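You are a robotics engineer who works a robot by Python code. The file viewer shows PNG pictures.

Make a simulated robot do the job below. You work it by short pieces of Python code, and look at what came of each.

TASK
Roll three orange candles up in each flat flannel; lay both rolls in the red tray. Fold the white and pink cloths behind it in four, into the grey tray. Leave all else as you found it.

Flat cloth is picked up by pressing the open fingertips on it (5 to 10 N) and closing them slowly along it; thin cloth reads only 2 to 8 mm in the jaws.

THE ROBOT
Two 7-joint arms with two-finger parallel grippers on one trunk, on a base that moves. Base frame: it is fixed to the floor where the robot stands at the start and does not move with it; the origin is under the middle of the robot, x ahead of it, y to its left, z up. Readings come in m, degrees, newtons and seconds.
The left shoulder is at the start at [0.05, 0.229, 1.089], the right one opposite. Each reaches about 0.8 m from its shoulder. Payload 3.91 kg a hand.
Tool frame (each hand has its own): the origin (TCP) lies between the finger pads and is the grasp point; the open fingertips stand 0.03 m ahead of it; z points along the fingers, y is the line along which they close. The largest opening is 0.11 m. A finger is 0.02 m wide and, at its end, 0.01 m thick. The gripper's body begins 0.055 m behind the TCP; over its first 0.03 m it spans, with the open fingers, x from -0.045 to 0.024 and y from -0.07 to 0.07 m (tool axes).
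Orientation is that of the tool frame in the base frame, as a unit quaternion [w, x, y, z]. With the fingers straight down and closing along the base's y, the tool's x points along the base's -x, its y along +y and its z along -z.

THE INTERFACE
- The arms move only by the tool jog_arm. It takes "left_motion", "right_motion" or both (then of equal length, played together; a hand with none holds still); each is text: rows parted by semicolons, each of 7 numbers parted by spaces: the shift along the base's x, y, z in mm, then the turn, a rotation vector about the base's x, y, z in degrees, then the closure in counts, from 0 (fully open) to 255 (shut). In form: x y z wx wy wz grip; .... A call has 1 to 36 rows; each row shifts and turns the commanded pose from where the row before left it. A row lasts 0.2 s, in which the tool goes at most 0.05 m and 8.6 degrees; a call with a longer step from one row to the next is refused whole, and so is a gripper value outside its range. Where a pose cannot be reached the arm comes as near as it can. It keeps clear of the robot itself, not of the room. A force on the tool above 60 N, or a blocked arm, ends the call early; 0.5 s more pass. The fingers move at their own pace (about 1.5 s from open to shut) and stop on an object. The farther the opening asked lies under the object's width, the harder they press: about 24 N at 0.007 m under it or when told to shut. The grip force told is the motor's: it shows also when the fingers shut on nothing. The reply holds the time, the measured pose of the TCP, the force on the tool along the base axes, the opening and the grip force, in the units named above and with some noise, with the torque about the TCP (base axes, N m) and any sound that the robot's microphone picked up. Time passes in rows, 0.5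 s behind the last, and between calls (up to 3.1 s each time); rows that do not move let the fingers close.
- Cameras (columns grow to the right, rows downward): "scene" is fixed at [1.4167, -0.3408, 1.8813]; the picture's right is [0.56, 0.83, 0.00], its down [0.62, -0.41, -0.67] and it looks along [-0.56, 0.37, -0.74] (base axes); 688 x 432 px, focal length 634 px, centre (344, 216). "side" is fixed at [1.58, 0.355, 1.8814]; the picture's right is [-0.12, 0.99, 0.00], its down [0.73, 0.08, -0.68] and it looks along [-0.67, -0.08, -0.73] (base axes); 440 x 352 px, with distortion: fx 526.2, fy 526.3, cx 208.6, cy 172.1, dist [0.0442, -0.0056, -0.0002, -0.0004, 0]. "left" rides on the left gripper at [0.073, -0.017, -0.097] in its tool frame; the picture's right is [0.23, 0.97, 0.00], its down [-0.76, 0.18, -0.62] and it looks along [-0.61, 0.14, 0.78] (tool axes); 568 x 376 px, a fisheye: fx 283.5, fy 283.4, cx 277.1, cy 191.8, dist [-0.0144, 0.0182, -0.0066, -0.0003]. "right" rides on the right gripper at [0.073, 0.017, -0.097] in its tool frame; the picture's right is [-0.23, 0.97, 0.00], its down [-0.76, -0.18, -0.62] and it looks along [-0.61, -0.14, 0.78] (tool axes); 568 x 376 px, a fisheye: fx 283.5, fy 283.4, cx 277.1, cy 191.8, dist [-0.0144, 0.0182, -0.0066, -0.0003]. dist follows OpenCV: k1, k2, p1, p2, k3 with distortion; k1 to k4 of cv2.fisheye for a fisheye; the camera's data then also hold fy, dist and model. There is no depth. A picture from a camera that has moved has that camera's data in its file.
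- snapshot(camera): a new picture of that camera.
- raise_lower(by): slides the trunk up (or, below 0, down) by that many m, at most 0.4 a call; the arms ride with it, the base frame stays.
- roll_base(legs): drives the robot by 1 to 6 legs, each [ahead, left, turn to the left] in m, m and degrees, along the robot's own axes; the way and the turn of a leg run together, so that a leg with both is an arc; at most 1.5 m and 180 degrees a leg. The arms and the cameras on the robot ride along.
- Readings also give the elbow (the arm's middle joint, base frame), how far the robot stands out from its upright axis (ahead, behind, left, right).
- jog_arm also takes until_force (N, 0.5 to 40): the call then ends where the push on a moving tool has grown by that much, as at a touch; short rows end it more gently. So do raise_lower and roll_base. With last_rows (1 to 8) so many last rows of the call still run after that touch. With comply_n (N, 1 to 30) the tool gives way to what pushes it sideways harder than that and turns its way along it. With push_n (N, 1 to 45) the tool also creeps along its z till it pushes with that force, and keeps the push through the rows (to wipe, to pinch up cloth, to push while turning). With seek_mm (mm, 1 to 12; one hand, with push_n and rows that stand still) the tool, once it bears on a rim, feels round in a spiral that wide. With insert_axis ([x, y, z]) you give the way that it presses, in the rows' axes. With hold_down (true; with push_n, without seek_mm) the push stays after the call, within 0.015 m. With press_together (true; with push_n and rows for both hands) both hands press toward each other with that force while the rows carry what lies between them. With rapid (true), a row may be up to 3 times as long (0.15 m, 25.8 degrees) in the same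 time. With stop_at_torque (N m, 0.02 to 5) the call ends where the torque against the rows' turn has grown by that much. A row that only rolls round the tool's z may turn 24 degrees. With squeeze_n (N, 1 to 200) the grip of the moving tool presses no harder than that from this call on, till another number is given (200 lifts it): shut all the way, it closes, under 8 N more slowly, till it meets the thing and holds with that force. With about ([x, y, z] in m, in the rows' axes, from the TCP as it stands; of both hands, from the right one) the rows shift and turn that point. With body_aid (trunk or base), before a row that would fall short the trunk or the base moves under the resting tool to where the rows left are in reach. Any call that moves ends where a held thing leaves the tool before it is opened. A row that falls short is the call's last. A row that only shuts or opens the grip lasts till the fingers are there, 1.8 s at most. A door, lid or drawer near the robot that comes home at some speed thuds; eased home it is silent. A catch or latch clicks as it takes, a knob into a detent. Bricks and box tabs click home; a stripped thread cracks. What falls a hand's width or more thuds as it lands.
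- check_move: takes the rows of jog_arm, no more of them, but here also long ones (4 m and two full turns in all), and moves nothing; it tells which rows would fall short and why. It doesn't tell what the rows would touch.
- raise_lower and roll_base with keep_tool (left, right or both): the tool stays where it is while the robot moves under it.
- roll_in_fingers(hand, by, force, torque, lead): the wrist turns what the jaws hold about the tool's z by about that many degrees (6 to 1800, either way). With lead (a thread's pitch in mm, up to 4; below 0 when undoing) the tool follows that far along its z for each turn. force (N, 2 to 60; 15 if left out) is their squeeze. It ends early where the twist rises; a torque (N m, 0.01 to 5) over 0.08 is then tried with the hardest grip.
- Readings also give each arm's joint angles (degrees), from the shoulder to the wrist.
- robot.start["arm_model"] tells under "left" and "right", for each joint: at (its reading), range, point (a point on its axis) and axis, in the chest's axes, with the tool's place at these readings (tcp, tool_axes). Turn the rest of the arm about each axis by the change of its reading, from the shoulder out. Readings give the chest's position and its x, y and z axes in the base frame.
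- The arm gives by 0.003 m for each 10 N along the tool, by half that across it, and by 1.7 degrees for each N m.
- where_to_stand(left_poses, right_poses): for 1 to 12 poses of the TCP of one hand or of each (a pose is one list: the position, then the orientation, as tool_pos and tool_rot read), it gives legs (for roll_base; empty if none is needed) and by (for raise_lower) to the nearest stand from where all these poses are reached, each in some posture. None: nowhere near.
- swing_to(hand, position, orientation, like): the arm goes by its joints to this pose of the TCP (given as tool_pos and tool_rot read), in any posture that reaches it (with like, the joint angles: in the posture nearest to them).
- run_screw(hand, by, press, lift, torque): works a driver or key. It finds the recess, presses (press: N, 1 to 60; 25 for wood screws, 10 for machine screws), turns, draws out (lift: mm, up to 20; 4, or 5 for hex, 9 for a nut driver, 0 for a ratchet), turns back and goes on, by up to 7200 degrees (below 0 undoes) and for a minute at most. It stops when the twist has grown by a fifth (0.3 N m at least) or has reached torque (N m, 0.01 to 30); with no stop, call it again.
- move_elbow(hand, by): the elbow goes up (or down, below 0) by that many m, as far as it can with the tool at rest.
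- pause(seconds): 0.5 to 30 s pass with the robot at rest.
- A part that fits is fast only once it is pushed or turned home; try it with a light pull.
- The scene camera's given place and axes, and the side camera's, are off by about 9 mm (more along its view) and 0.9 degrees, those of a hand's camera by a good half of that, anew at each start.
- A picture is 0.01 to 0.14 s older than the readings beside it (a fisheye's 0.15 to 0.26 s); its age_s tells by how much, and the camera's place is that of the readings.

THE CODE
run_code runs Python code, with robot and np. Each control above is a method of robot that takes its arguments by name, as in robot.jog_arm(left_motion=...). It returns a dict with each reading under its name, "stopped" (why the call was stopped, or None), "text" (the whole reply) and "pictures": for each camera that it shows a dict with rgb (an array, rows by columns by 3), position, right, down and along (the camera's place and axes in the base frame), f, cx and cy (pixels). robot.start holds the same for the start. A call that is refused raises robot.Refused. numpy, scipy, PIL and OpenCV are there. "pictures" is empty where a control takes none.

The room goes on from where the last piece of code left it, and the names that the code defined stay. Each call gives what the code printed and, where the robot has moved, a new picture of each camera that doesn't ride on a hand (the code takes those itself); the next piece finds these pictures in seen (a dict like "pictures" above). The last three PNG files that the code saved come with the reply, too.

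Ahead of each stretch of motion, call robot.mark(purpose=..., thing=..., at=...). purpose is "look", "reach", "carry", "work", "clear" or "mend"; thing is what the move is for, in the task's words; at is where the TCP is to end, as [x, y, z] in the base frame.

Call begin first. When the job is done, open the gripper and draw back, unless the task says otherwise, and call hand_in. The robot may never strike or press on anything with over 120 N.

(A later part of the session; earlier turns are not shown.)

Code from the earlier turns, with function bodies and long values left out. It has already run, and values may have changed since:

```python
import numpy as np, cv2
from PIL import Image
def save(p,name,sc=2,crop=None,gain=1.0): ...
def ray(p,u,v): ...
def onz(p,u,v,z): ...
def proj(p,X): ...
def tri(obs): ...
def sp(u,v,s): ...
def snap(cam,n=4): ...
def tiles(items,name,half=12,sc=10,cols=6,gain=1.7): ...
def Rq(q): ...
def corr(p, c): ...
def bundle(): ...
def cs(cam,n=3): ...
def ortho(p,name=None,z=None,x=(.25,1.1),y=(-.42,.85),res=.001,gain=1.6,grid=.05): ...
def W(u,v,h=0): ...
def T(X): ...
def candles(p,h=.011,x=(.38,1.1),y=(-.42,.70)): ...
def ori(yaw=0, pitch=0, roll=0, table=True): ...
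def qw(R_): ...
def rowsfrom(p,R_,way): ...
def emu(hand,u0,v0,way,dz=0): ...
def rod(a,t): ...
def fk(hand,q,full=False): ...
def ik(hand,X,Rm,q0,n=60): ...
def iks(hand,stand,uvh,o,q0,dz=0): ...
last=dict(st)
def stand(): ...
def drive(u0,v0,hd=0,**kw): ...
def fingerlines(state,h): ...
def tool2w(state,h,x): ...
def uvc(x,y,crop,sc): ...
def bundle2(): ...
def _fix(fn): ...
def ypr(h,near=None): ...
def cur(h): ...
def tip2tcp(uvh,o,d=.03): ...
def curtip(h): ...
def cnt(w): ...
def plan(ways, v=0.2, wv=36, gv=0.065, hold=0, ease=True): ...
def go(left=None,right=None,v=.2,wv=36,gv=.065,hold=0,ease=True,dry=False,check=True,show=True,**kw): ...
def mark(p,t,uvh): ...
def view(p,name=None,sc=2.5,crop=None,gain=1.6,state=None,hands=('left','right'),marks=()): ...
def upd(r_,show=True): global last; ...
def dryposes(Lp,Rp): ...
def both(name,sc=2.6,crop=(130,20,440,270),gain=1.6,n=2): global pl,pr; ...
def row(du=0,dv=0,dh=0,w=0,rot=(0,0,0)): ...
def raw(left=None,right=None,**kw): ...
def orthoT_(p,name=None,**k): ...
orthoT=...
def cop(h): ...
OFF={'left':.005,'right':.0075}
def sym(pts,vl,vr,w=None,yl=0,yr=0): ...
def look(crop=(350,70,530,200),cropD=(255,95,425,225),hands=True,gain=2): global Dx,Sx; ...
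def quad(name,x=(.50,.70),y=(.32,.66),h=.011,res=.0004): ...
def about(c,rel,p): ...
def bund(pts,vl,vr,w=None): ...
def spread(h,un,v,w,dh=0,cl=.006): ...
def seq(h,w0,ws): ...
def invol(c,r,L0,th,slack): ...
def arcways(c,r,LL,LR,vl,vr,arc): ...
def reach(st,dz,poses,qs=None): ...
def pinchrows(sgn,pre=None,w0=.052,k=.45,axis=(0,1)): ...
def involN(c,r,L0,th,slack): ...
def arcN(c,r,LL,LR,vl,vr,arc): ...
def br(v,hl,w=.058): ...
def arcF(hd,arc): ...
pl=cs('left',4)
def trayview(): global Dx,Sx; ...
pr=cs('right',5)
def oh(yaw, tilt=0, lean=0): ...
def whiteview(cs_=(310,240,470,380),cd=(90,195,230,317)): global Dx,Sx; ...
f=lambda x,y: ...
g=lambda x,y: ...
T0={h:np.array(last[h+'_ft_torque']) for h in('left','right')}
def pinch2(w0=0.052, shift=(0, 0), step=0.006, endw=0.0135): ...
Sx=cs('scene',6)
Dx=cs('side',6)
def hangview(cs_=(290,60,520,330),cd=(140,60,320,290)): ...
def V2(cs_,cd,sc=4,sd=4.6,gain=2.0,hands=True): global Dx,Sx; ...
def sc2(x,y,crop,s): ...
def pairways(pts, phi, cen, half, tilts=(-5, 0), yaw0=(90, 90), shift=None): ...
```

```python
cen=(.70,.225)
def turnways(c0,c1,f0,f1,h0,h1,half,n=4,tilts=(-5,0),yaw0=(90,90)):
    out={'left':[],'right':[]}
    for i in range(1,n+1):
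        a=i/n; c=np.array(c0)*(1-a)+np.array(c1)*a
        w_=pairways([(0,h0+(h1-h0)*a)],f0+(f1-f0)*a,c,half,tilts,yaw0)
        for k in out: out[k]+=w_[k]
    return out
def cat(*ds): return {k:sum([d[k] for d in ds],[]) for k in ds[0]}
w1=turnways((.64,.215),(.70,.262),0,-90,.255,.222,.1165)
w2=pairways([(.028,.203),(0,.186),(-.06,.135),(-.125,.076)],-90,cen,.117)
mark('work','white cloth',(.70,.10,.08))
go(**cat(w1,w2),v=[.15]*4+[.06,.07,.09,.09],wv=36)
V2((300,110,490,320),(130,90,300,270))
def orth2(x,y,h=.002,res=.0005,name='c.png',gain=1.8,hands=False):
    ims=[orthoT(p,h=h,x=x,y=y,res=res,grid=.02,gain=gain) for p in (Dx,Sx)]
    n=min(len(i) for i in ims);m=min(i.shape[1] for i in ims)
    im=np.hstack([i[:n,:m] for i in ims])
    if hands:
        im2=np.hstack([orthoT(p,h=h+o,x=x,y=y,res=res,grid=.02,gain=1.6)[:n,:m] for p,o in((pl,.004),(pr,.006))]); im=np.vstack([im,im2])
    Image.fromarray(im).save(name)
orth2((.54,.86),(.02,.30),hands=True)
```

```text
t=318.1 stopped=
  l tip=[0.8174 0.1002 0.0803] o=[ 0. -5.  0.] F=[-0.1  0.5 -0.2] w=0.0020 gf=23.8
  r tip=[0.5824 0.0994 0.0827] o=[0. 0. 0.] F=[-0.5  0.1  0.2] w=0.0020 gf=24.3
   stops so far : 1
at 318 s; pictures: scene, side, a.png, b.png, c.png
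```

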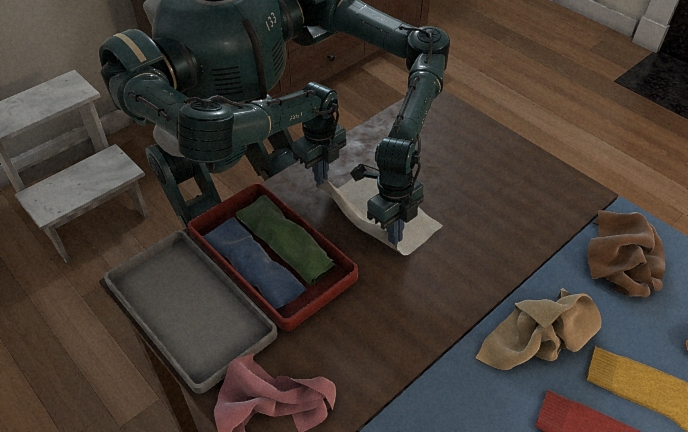

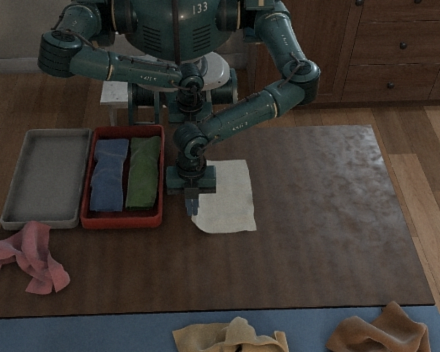

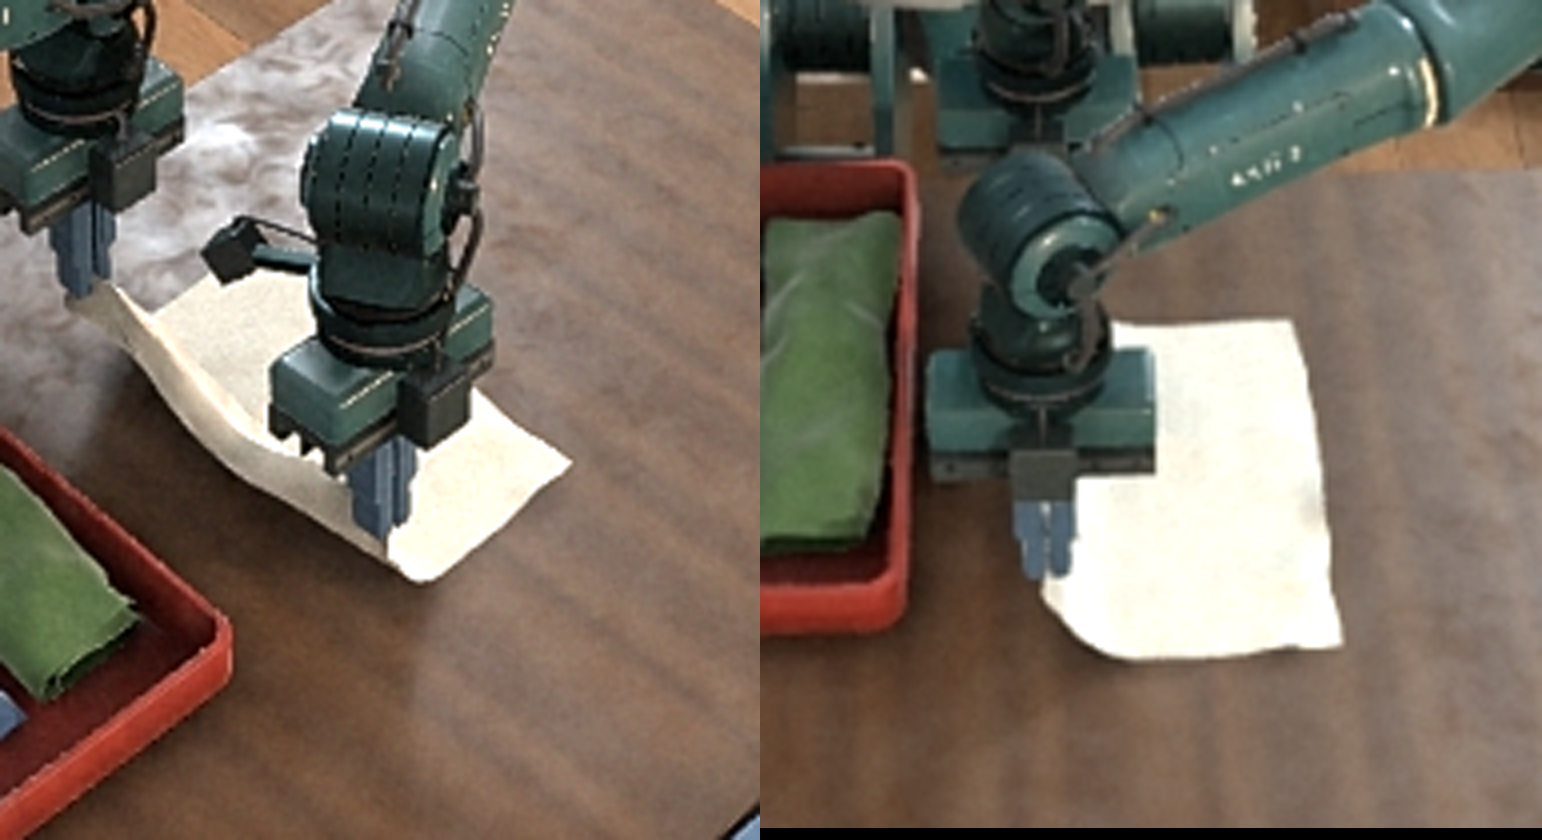

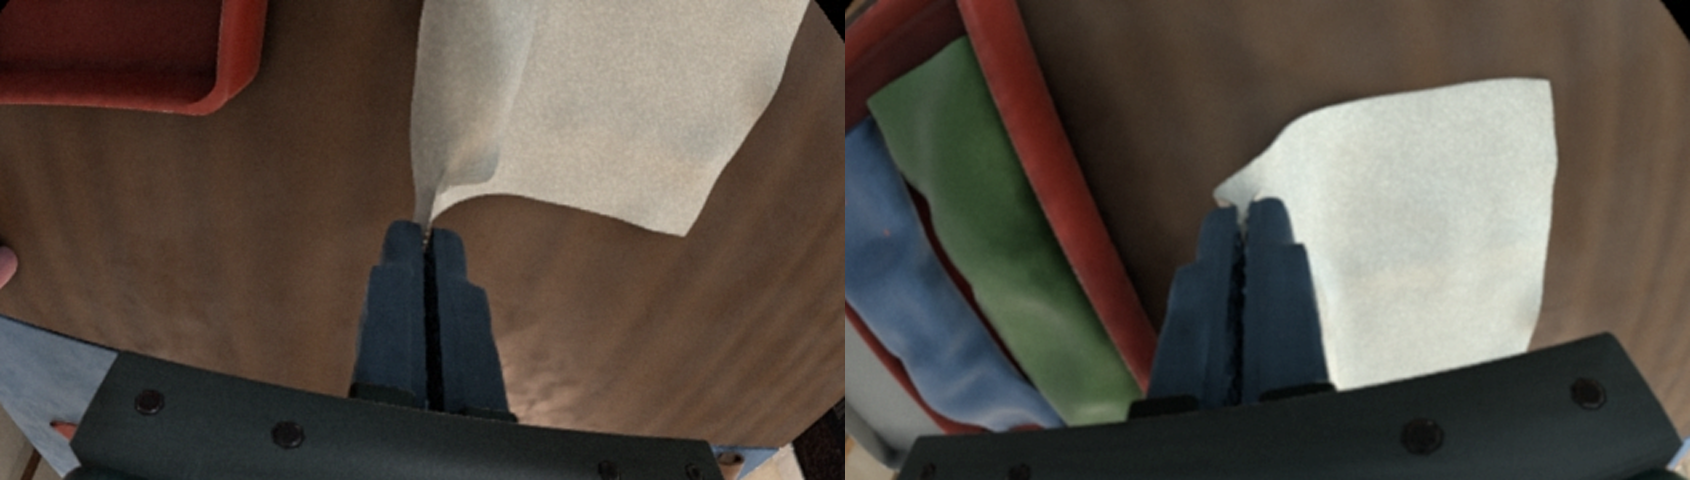

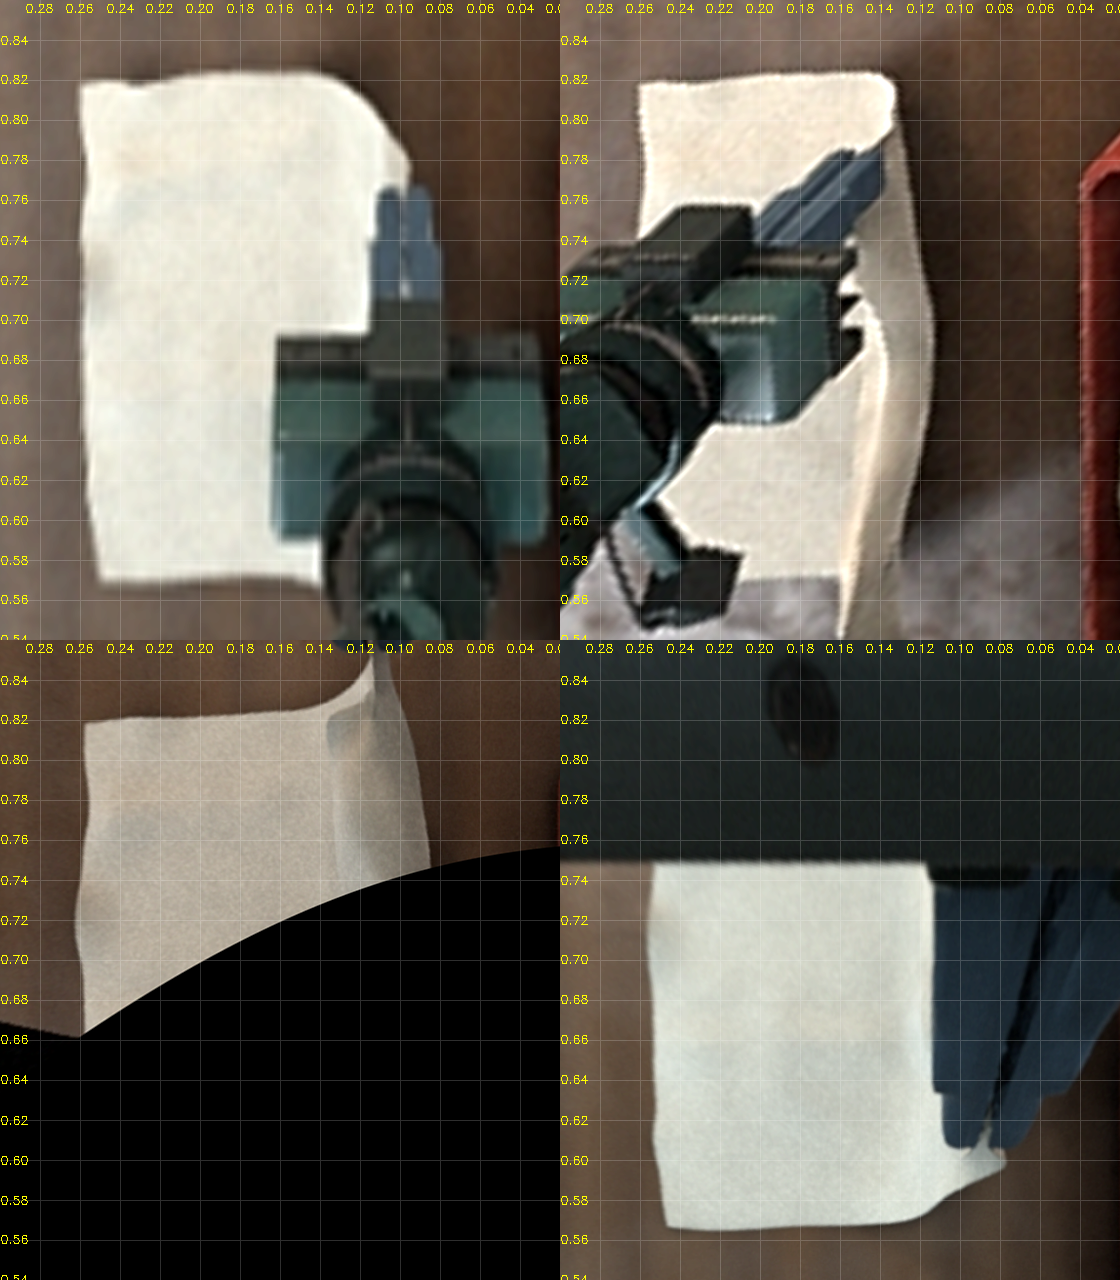

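```python
def arcway(h,u0,u1,pts,o):
    n=len(pts); return [((u0+(u1-u0)*(i+1)/n,v,z+OFF[h]),o,None) for i,(v,z) in enumerate(pts)]
Lw=arcway('left',.8174,.821,[(.128,.074),(.163,.062),(.187,.037),(.194,.014),(.194,.005)],oh(0,-3))
Rw=arcway('right',.5824,.583,[(.125,.074),(.159,.061),(.182,.036),(.188,.014),(.188,.004)],oh(0,0))
mark('work','white cloth',(.70,.19,.005))
go(left=Lw,right=Rw,v=[.08,.08,.08,.06,.03])
V2((300,110,490,320),(130,90,300,270),gain=1.7)
orth2((.54,.86),(.05,.31),hands=True,gain=1.5)
```

```text
t=320.6 stopped=
  l tip=[0.821 0.194 0.011] o=[ 0. -3. -0.] F=[-0.3  0.7  1.2] w=0.0020 gf=23.9
  r tip=[0.5832 0.1883 0.0121] o=[ 0. -0.  0.] F=[-0.3  0.3  0.3] w=0.0020 gf=24.2
   stops so far : 1
at 321 s; pictures: scene, side, a.png, b.png, c.png
```

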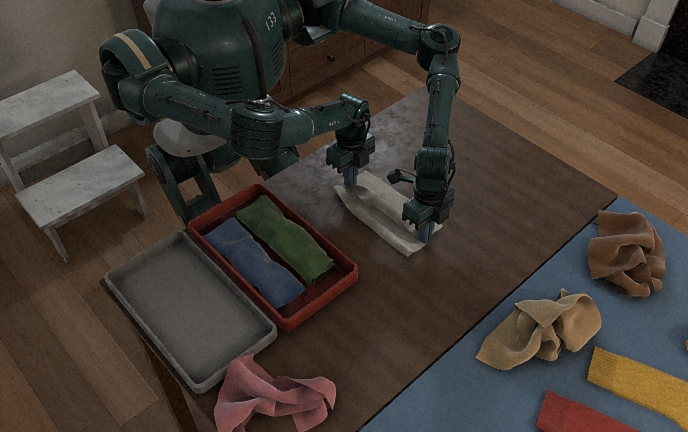

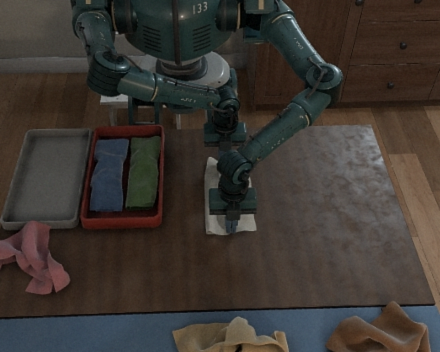

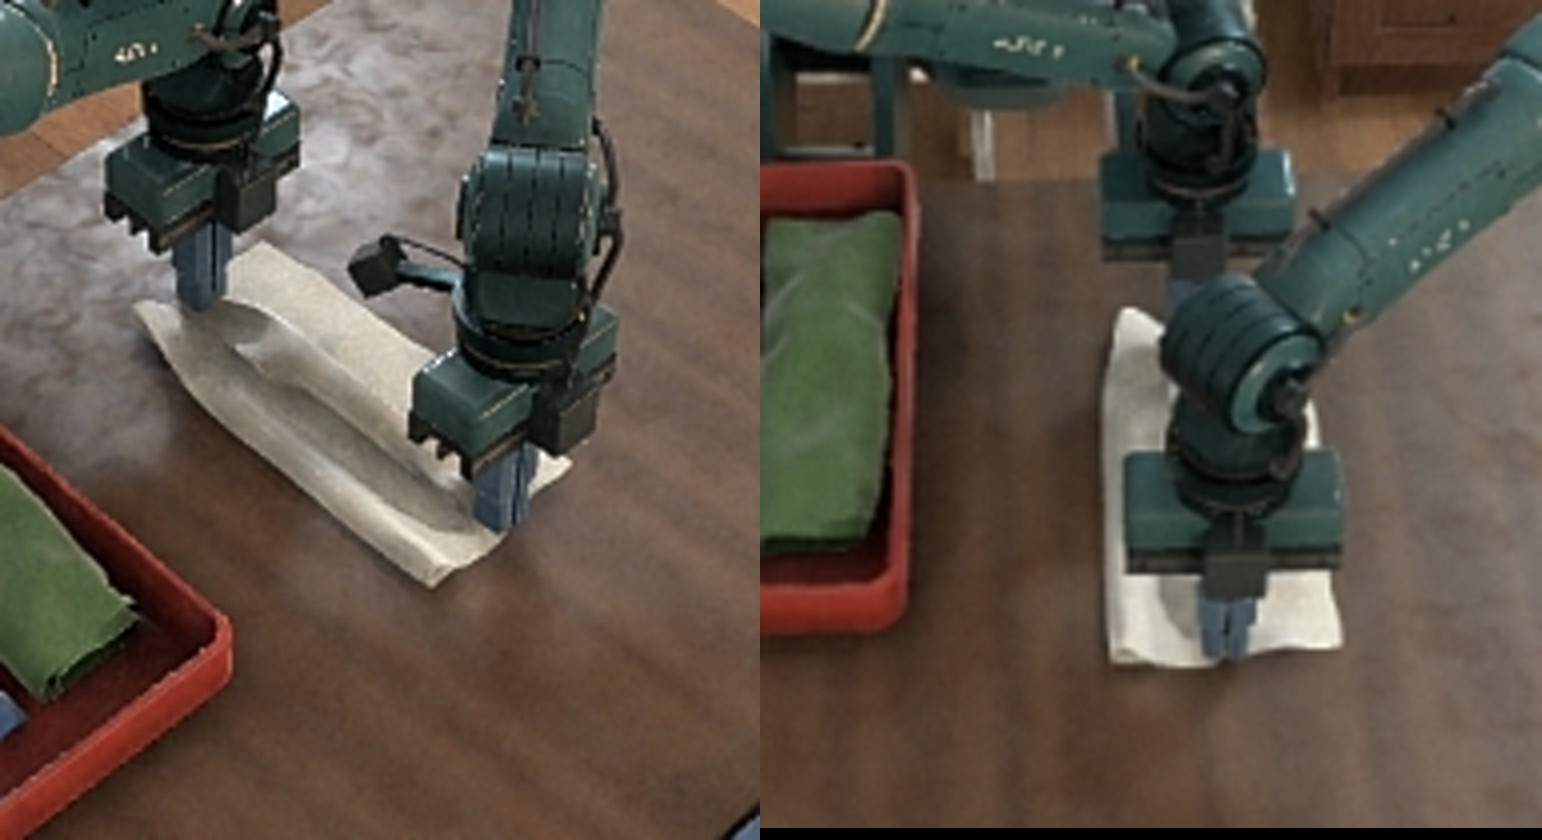

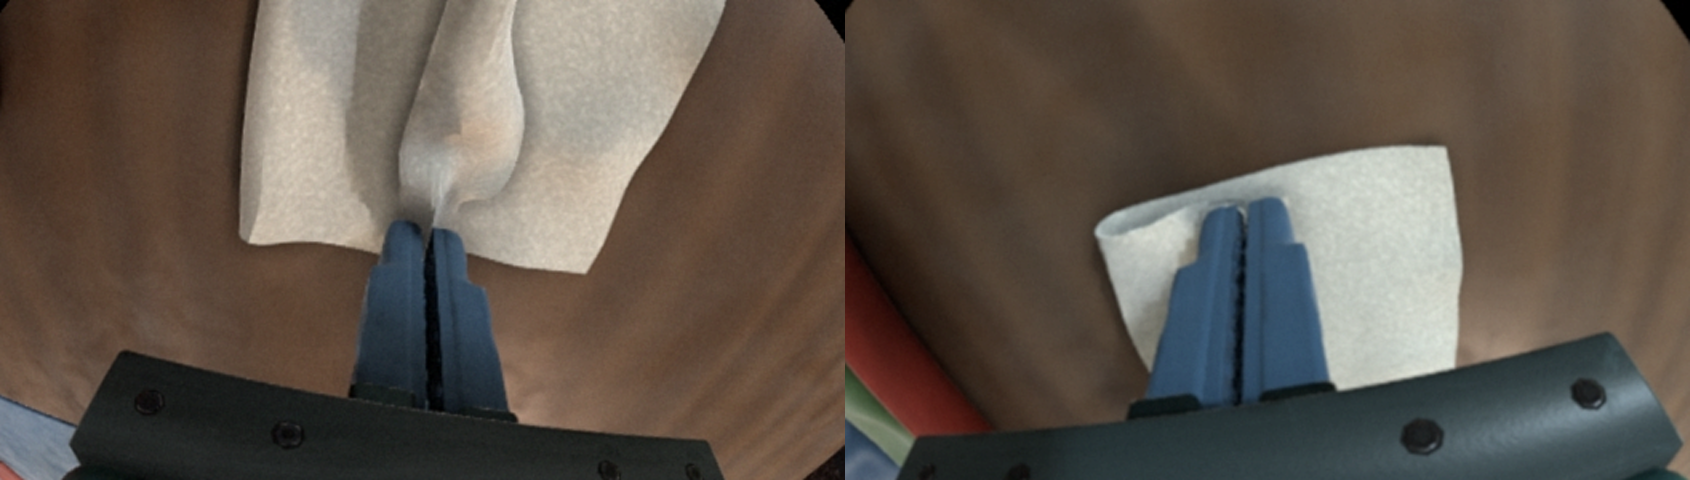

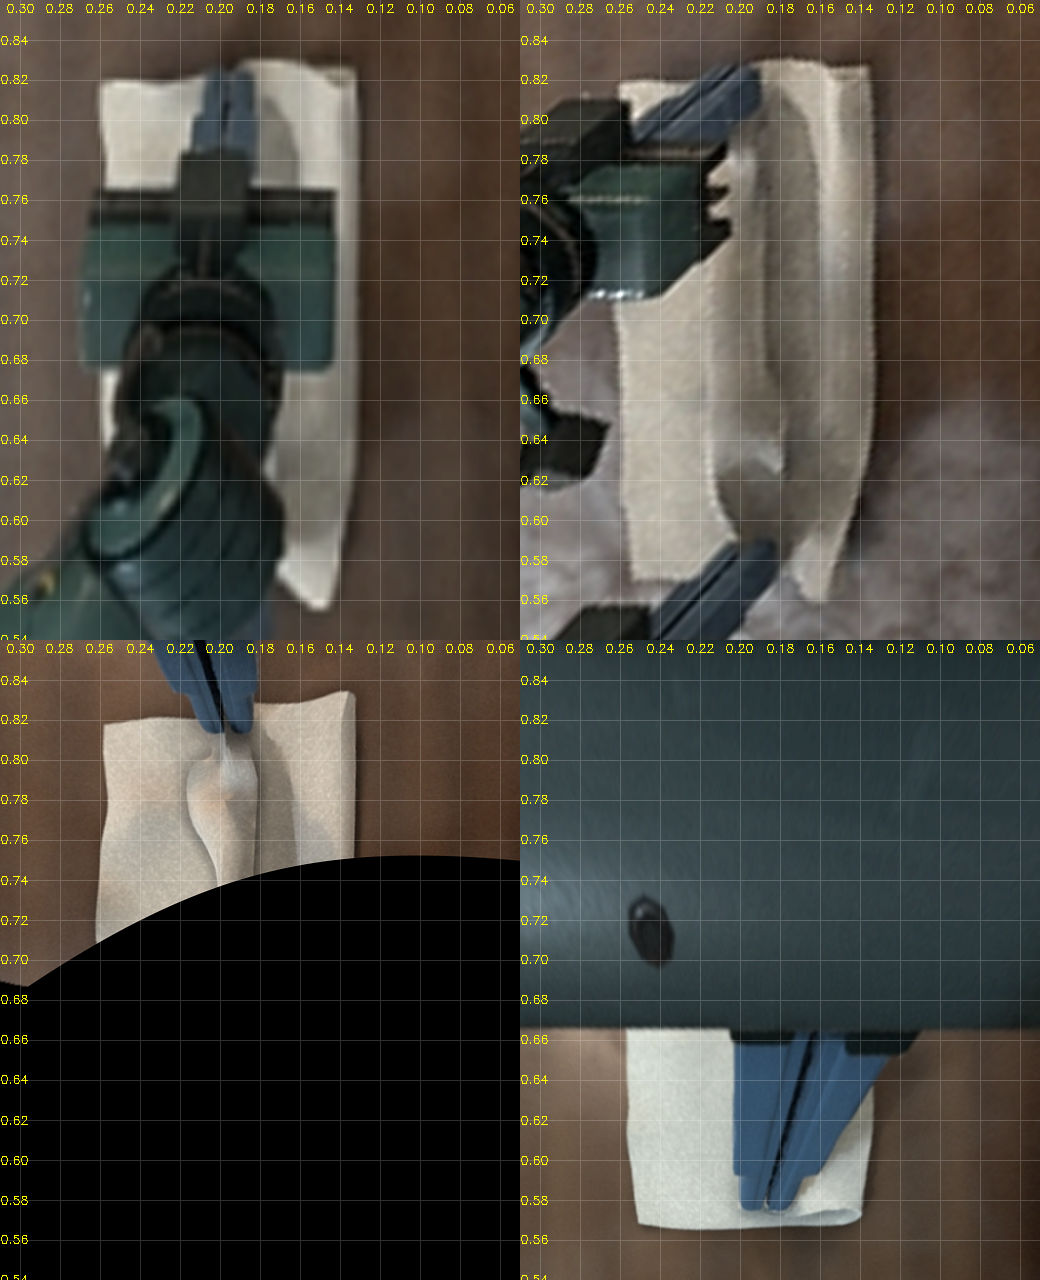

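```python
print(curtip('left'),curtip('right'),stand())
```

```text
[0.82100239 0.19404875 0.01103463] [0.58321559 0.1883016  0.01210006] [0.28271482 0.06888091 0.1       ]
at 321 s; pictures: none, as the robot has not moved
```

```python
whiteview()
```

```text
at 321 s; pictures: a.png, b.png
```

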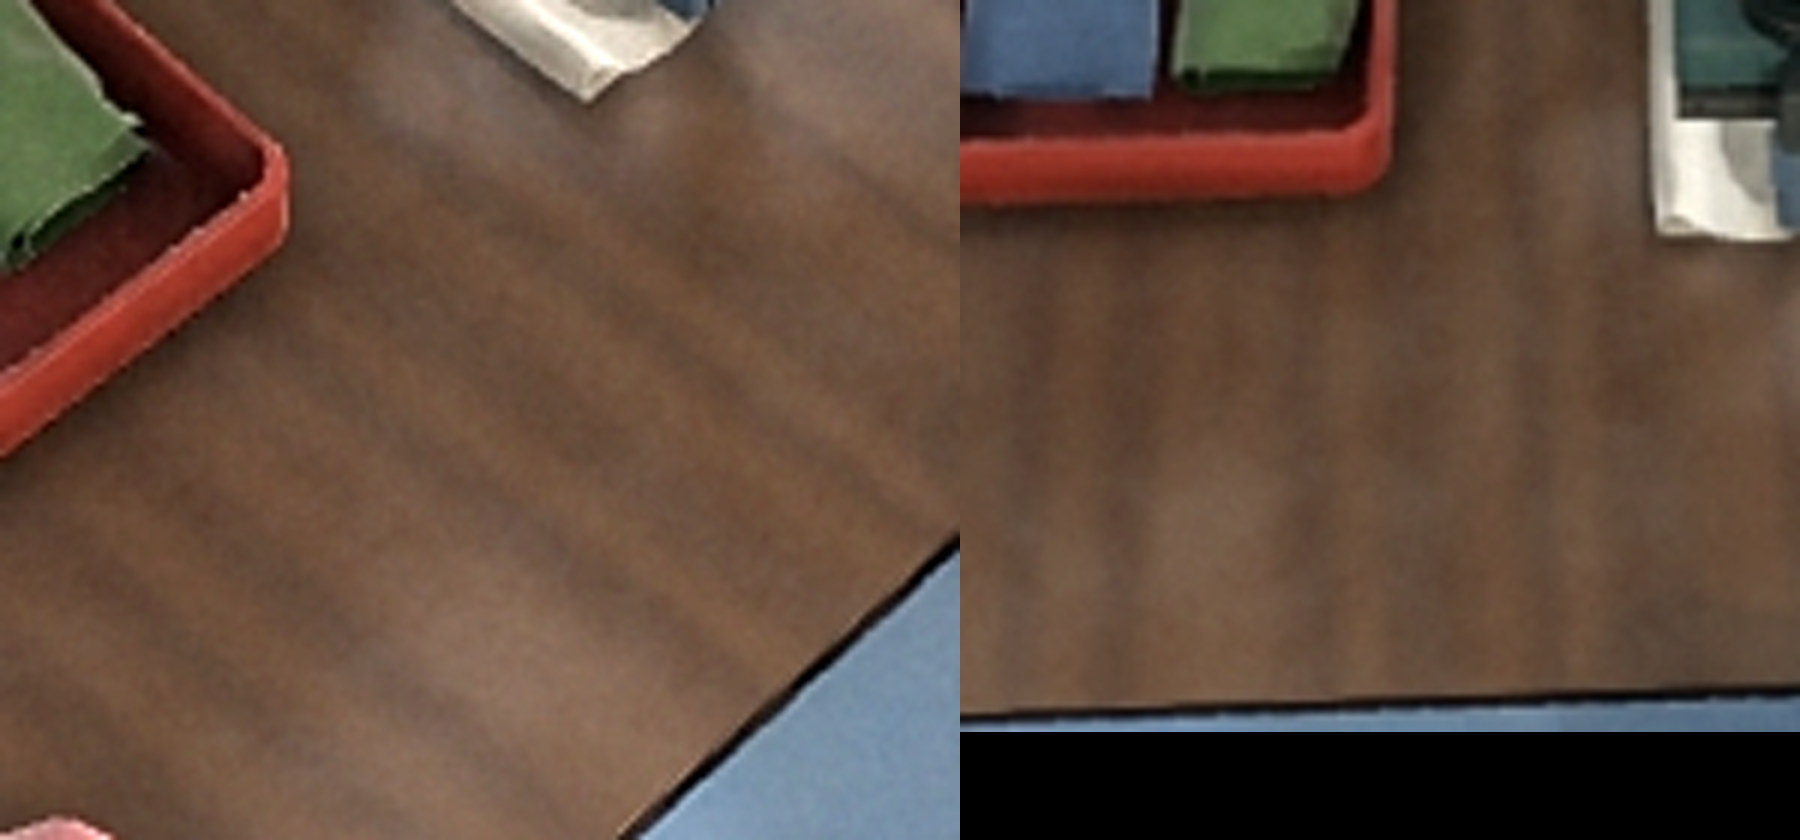

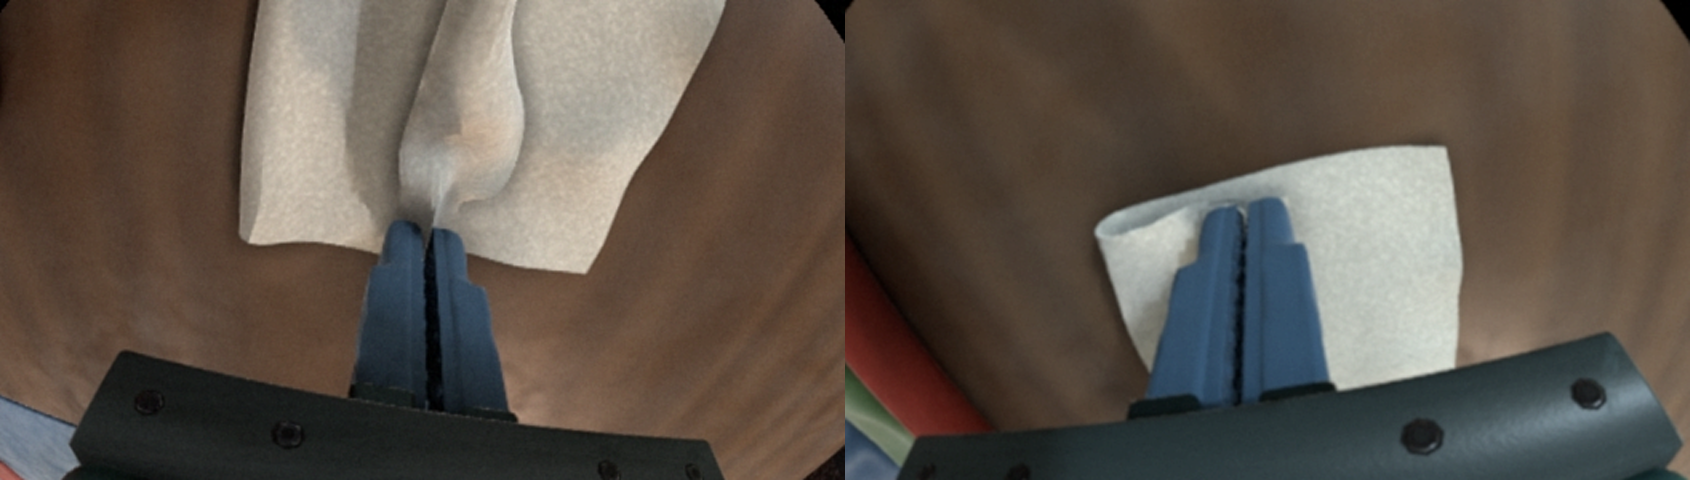

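```python
view(Sx,'a.png',sc=2.4);view(Dx,'b.png',sc=3)
```

```text
at 321 s; pictures: a.png, b.png
```

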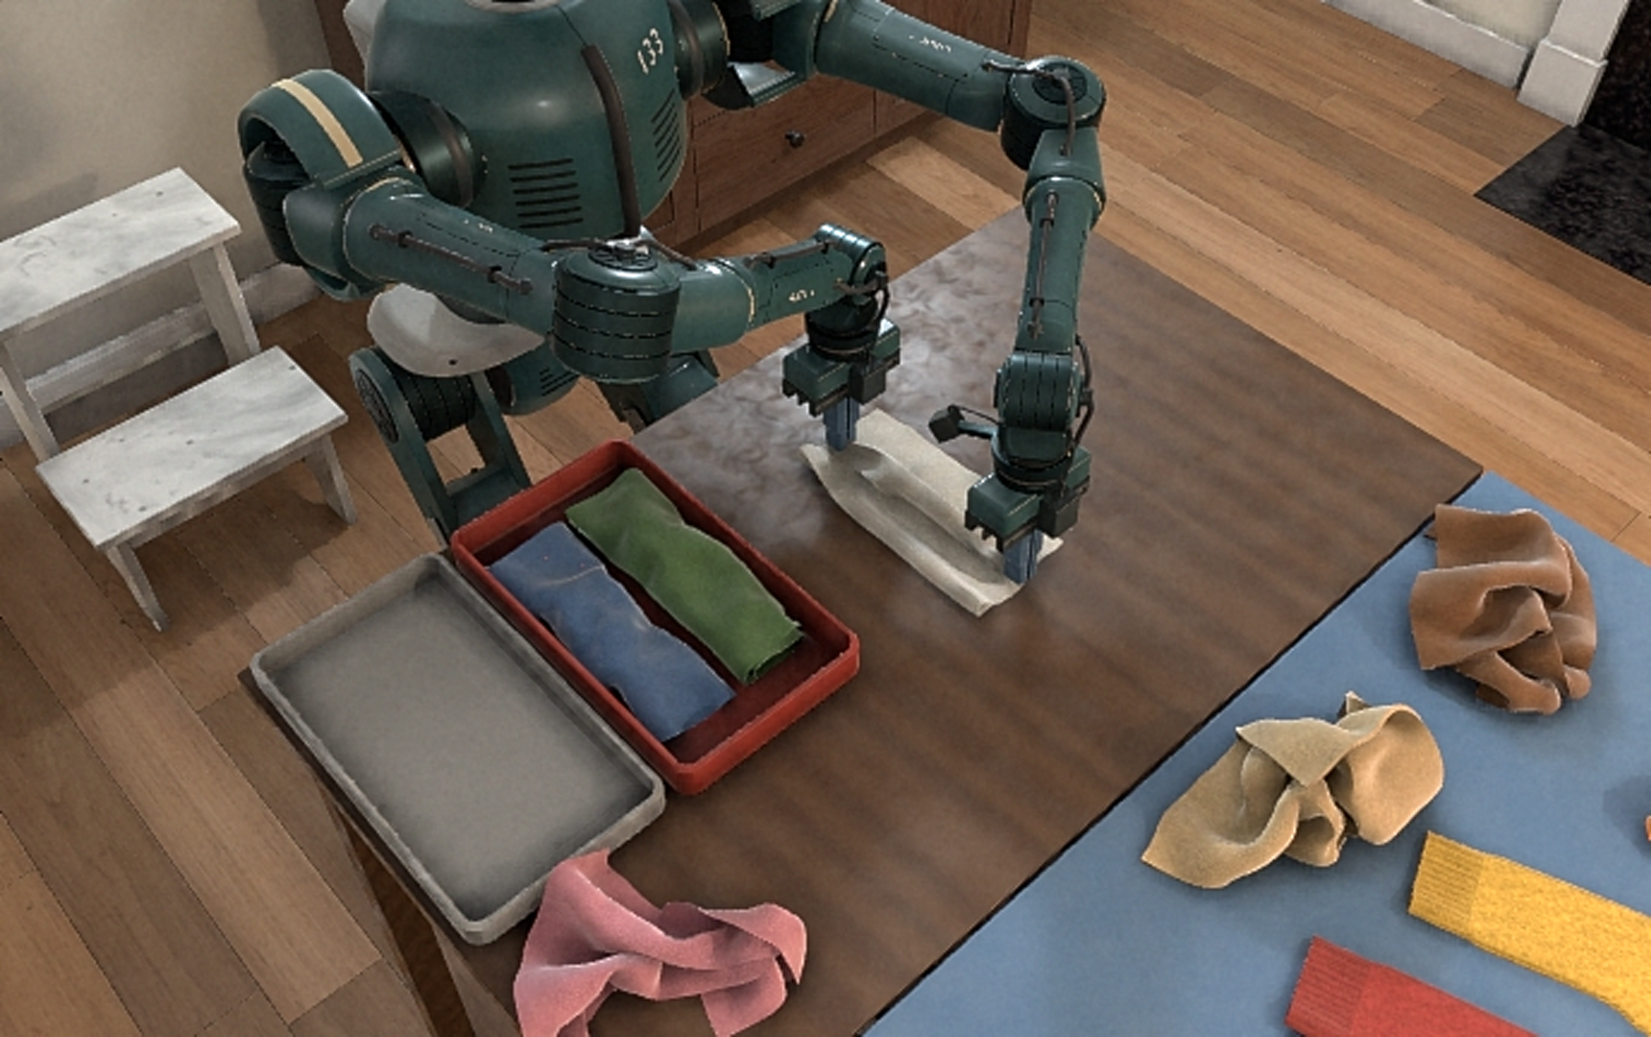

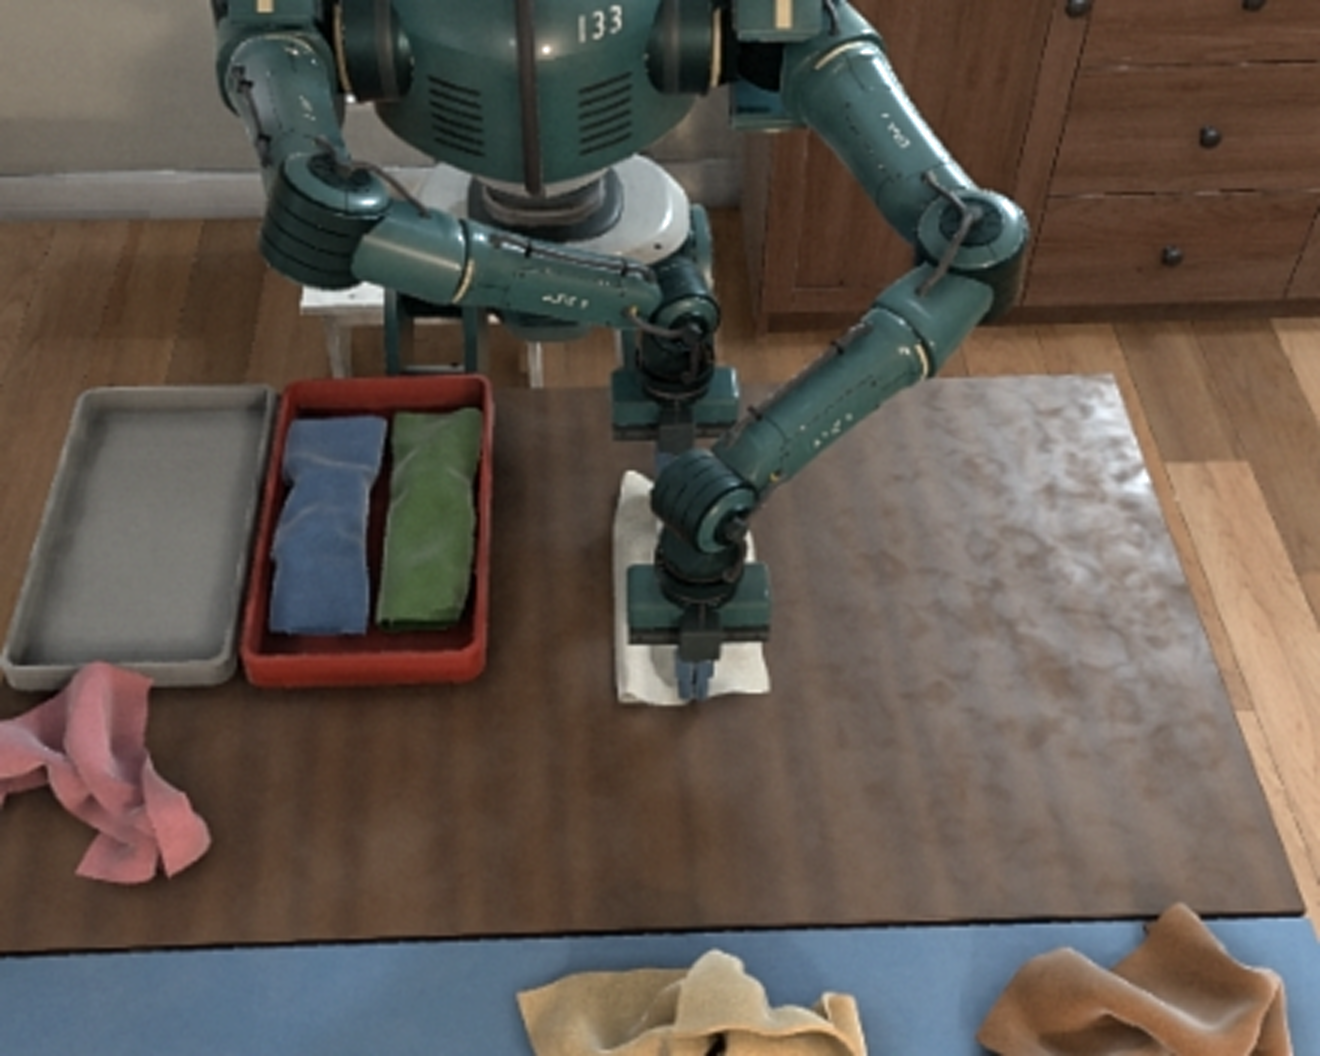

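```python
mark('work','white cloth',(0.821,0.218,0.006))
for h in('left','right'): T0[h]=np.array(last[h+'_ft_torque'])
r=raw(left=[row(dh=-.0025),row(dh=-.0015),row(),row()],right=[row(dh=-.002),row(dh=-.001),row(),row()],push_n=4)
def unpleat(a,w1=.05,step=.006):
    rows=[row(du=a[0]*.004,dv=a[1]*.004,w=.0135),row(du=a[0]*.0018,dv=a[1]*.0018,w=.0135)];p=.0135
    while p+step<=w1+1e-6:
        p+=step; rows.append(row(du=a[0]*step/2,dv=a[1]*step/2,w=p))
    return rows
r=raw(left=unpleat((0,1),.0495),right=unpleat((0,1),.0495),push_n=4)
V2((300,140,470,280),(185,140,290,250),sc=5.5,sd=7,gain=1.7)
```

```text
t=321.6 stopped=
  l tip=[0.8208 0.194  0.0076] o=[ 0. -3. -0.] F=[-0.4  0.9  3.8] w=0.0020 gf=23.6
  r tip=[0.5837 0.1877 0.0075] o=[ 0. -0.  0.] F=[-0.1  0.2  2.7] w=0.0020 gf=24.2
   left_mean force : [-0.18, 0.77, 3.17]
   right_mean force : [-0.08, 0.11, 2.56]
   stops so far : 1
t=323.7 stopped=
  l tip=[0.8212 0.217  0.0058] o=[-0. -3.  0.] F=[ 0.  -1.3  5.2] w=0.0493 gf=0.1
  r tip=[0.584  0.2116 0.0072] o=[-0. -0. -0.] F=[-0.7 -0.6  2.8] w=0.0496 gf=0.5
   stops so far : 1
at 324 s; pictures: scene, side, a.png, b.png
```

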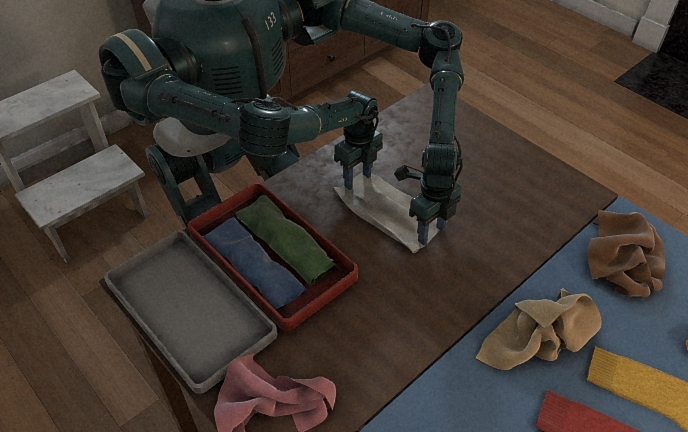

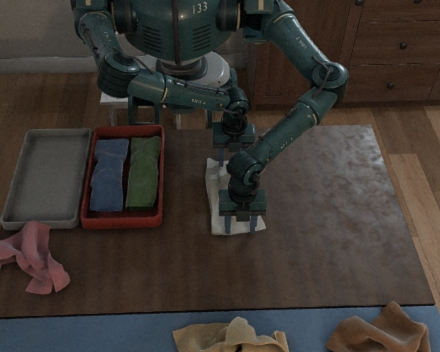

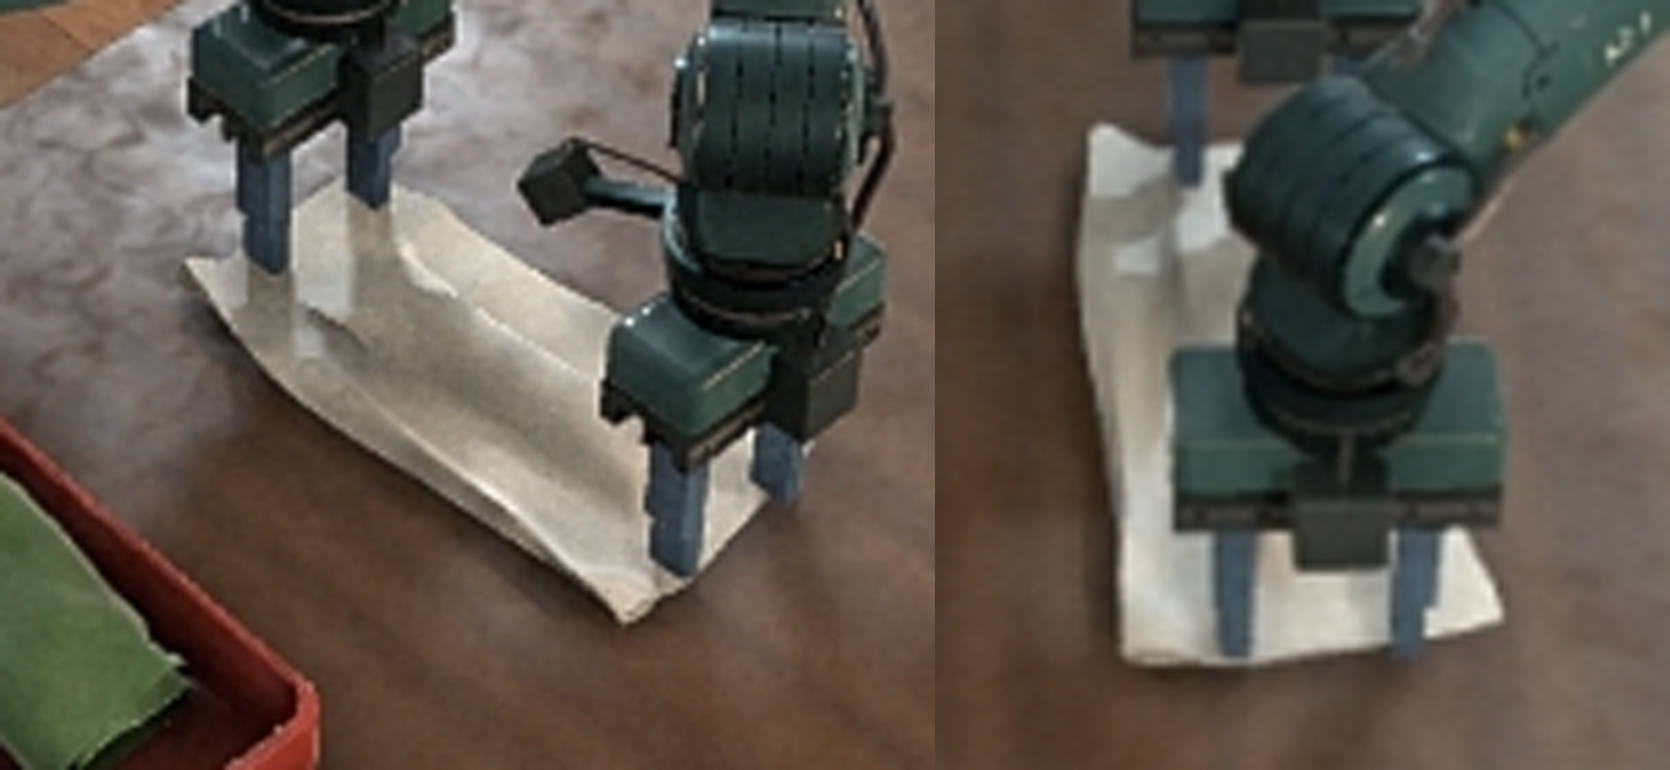

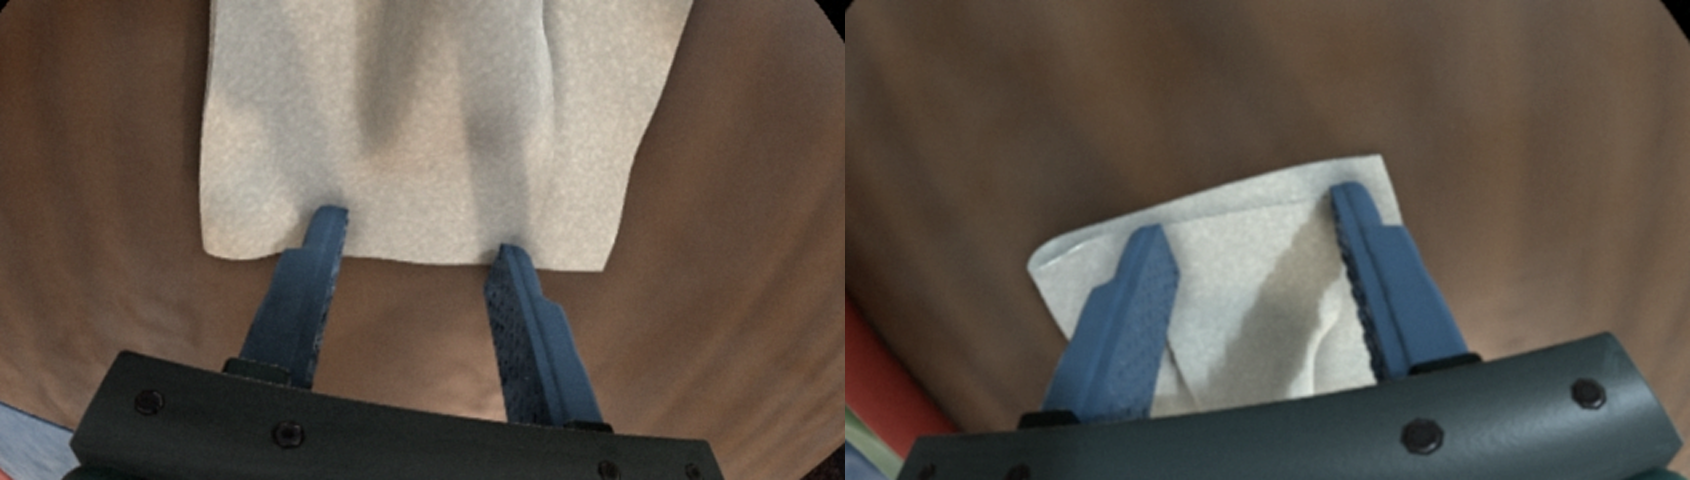

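```python
quad('a.png',x=(.53,.87),y=(.09,.31),h=.003,res=.0005)
pl=cs('left',5);pr=cs('right',5)
Image.fromarray(np.hstack([view(pl,sc=3,crop=(120,0,480,200),gain=1.5),view(pr,sc=3,crop=(120,70,400,270),gain=1.5)])).save('b.png')
```

```text
at 324 s; pictures: a.png, b.png
```

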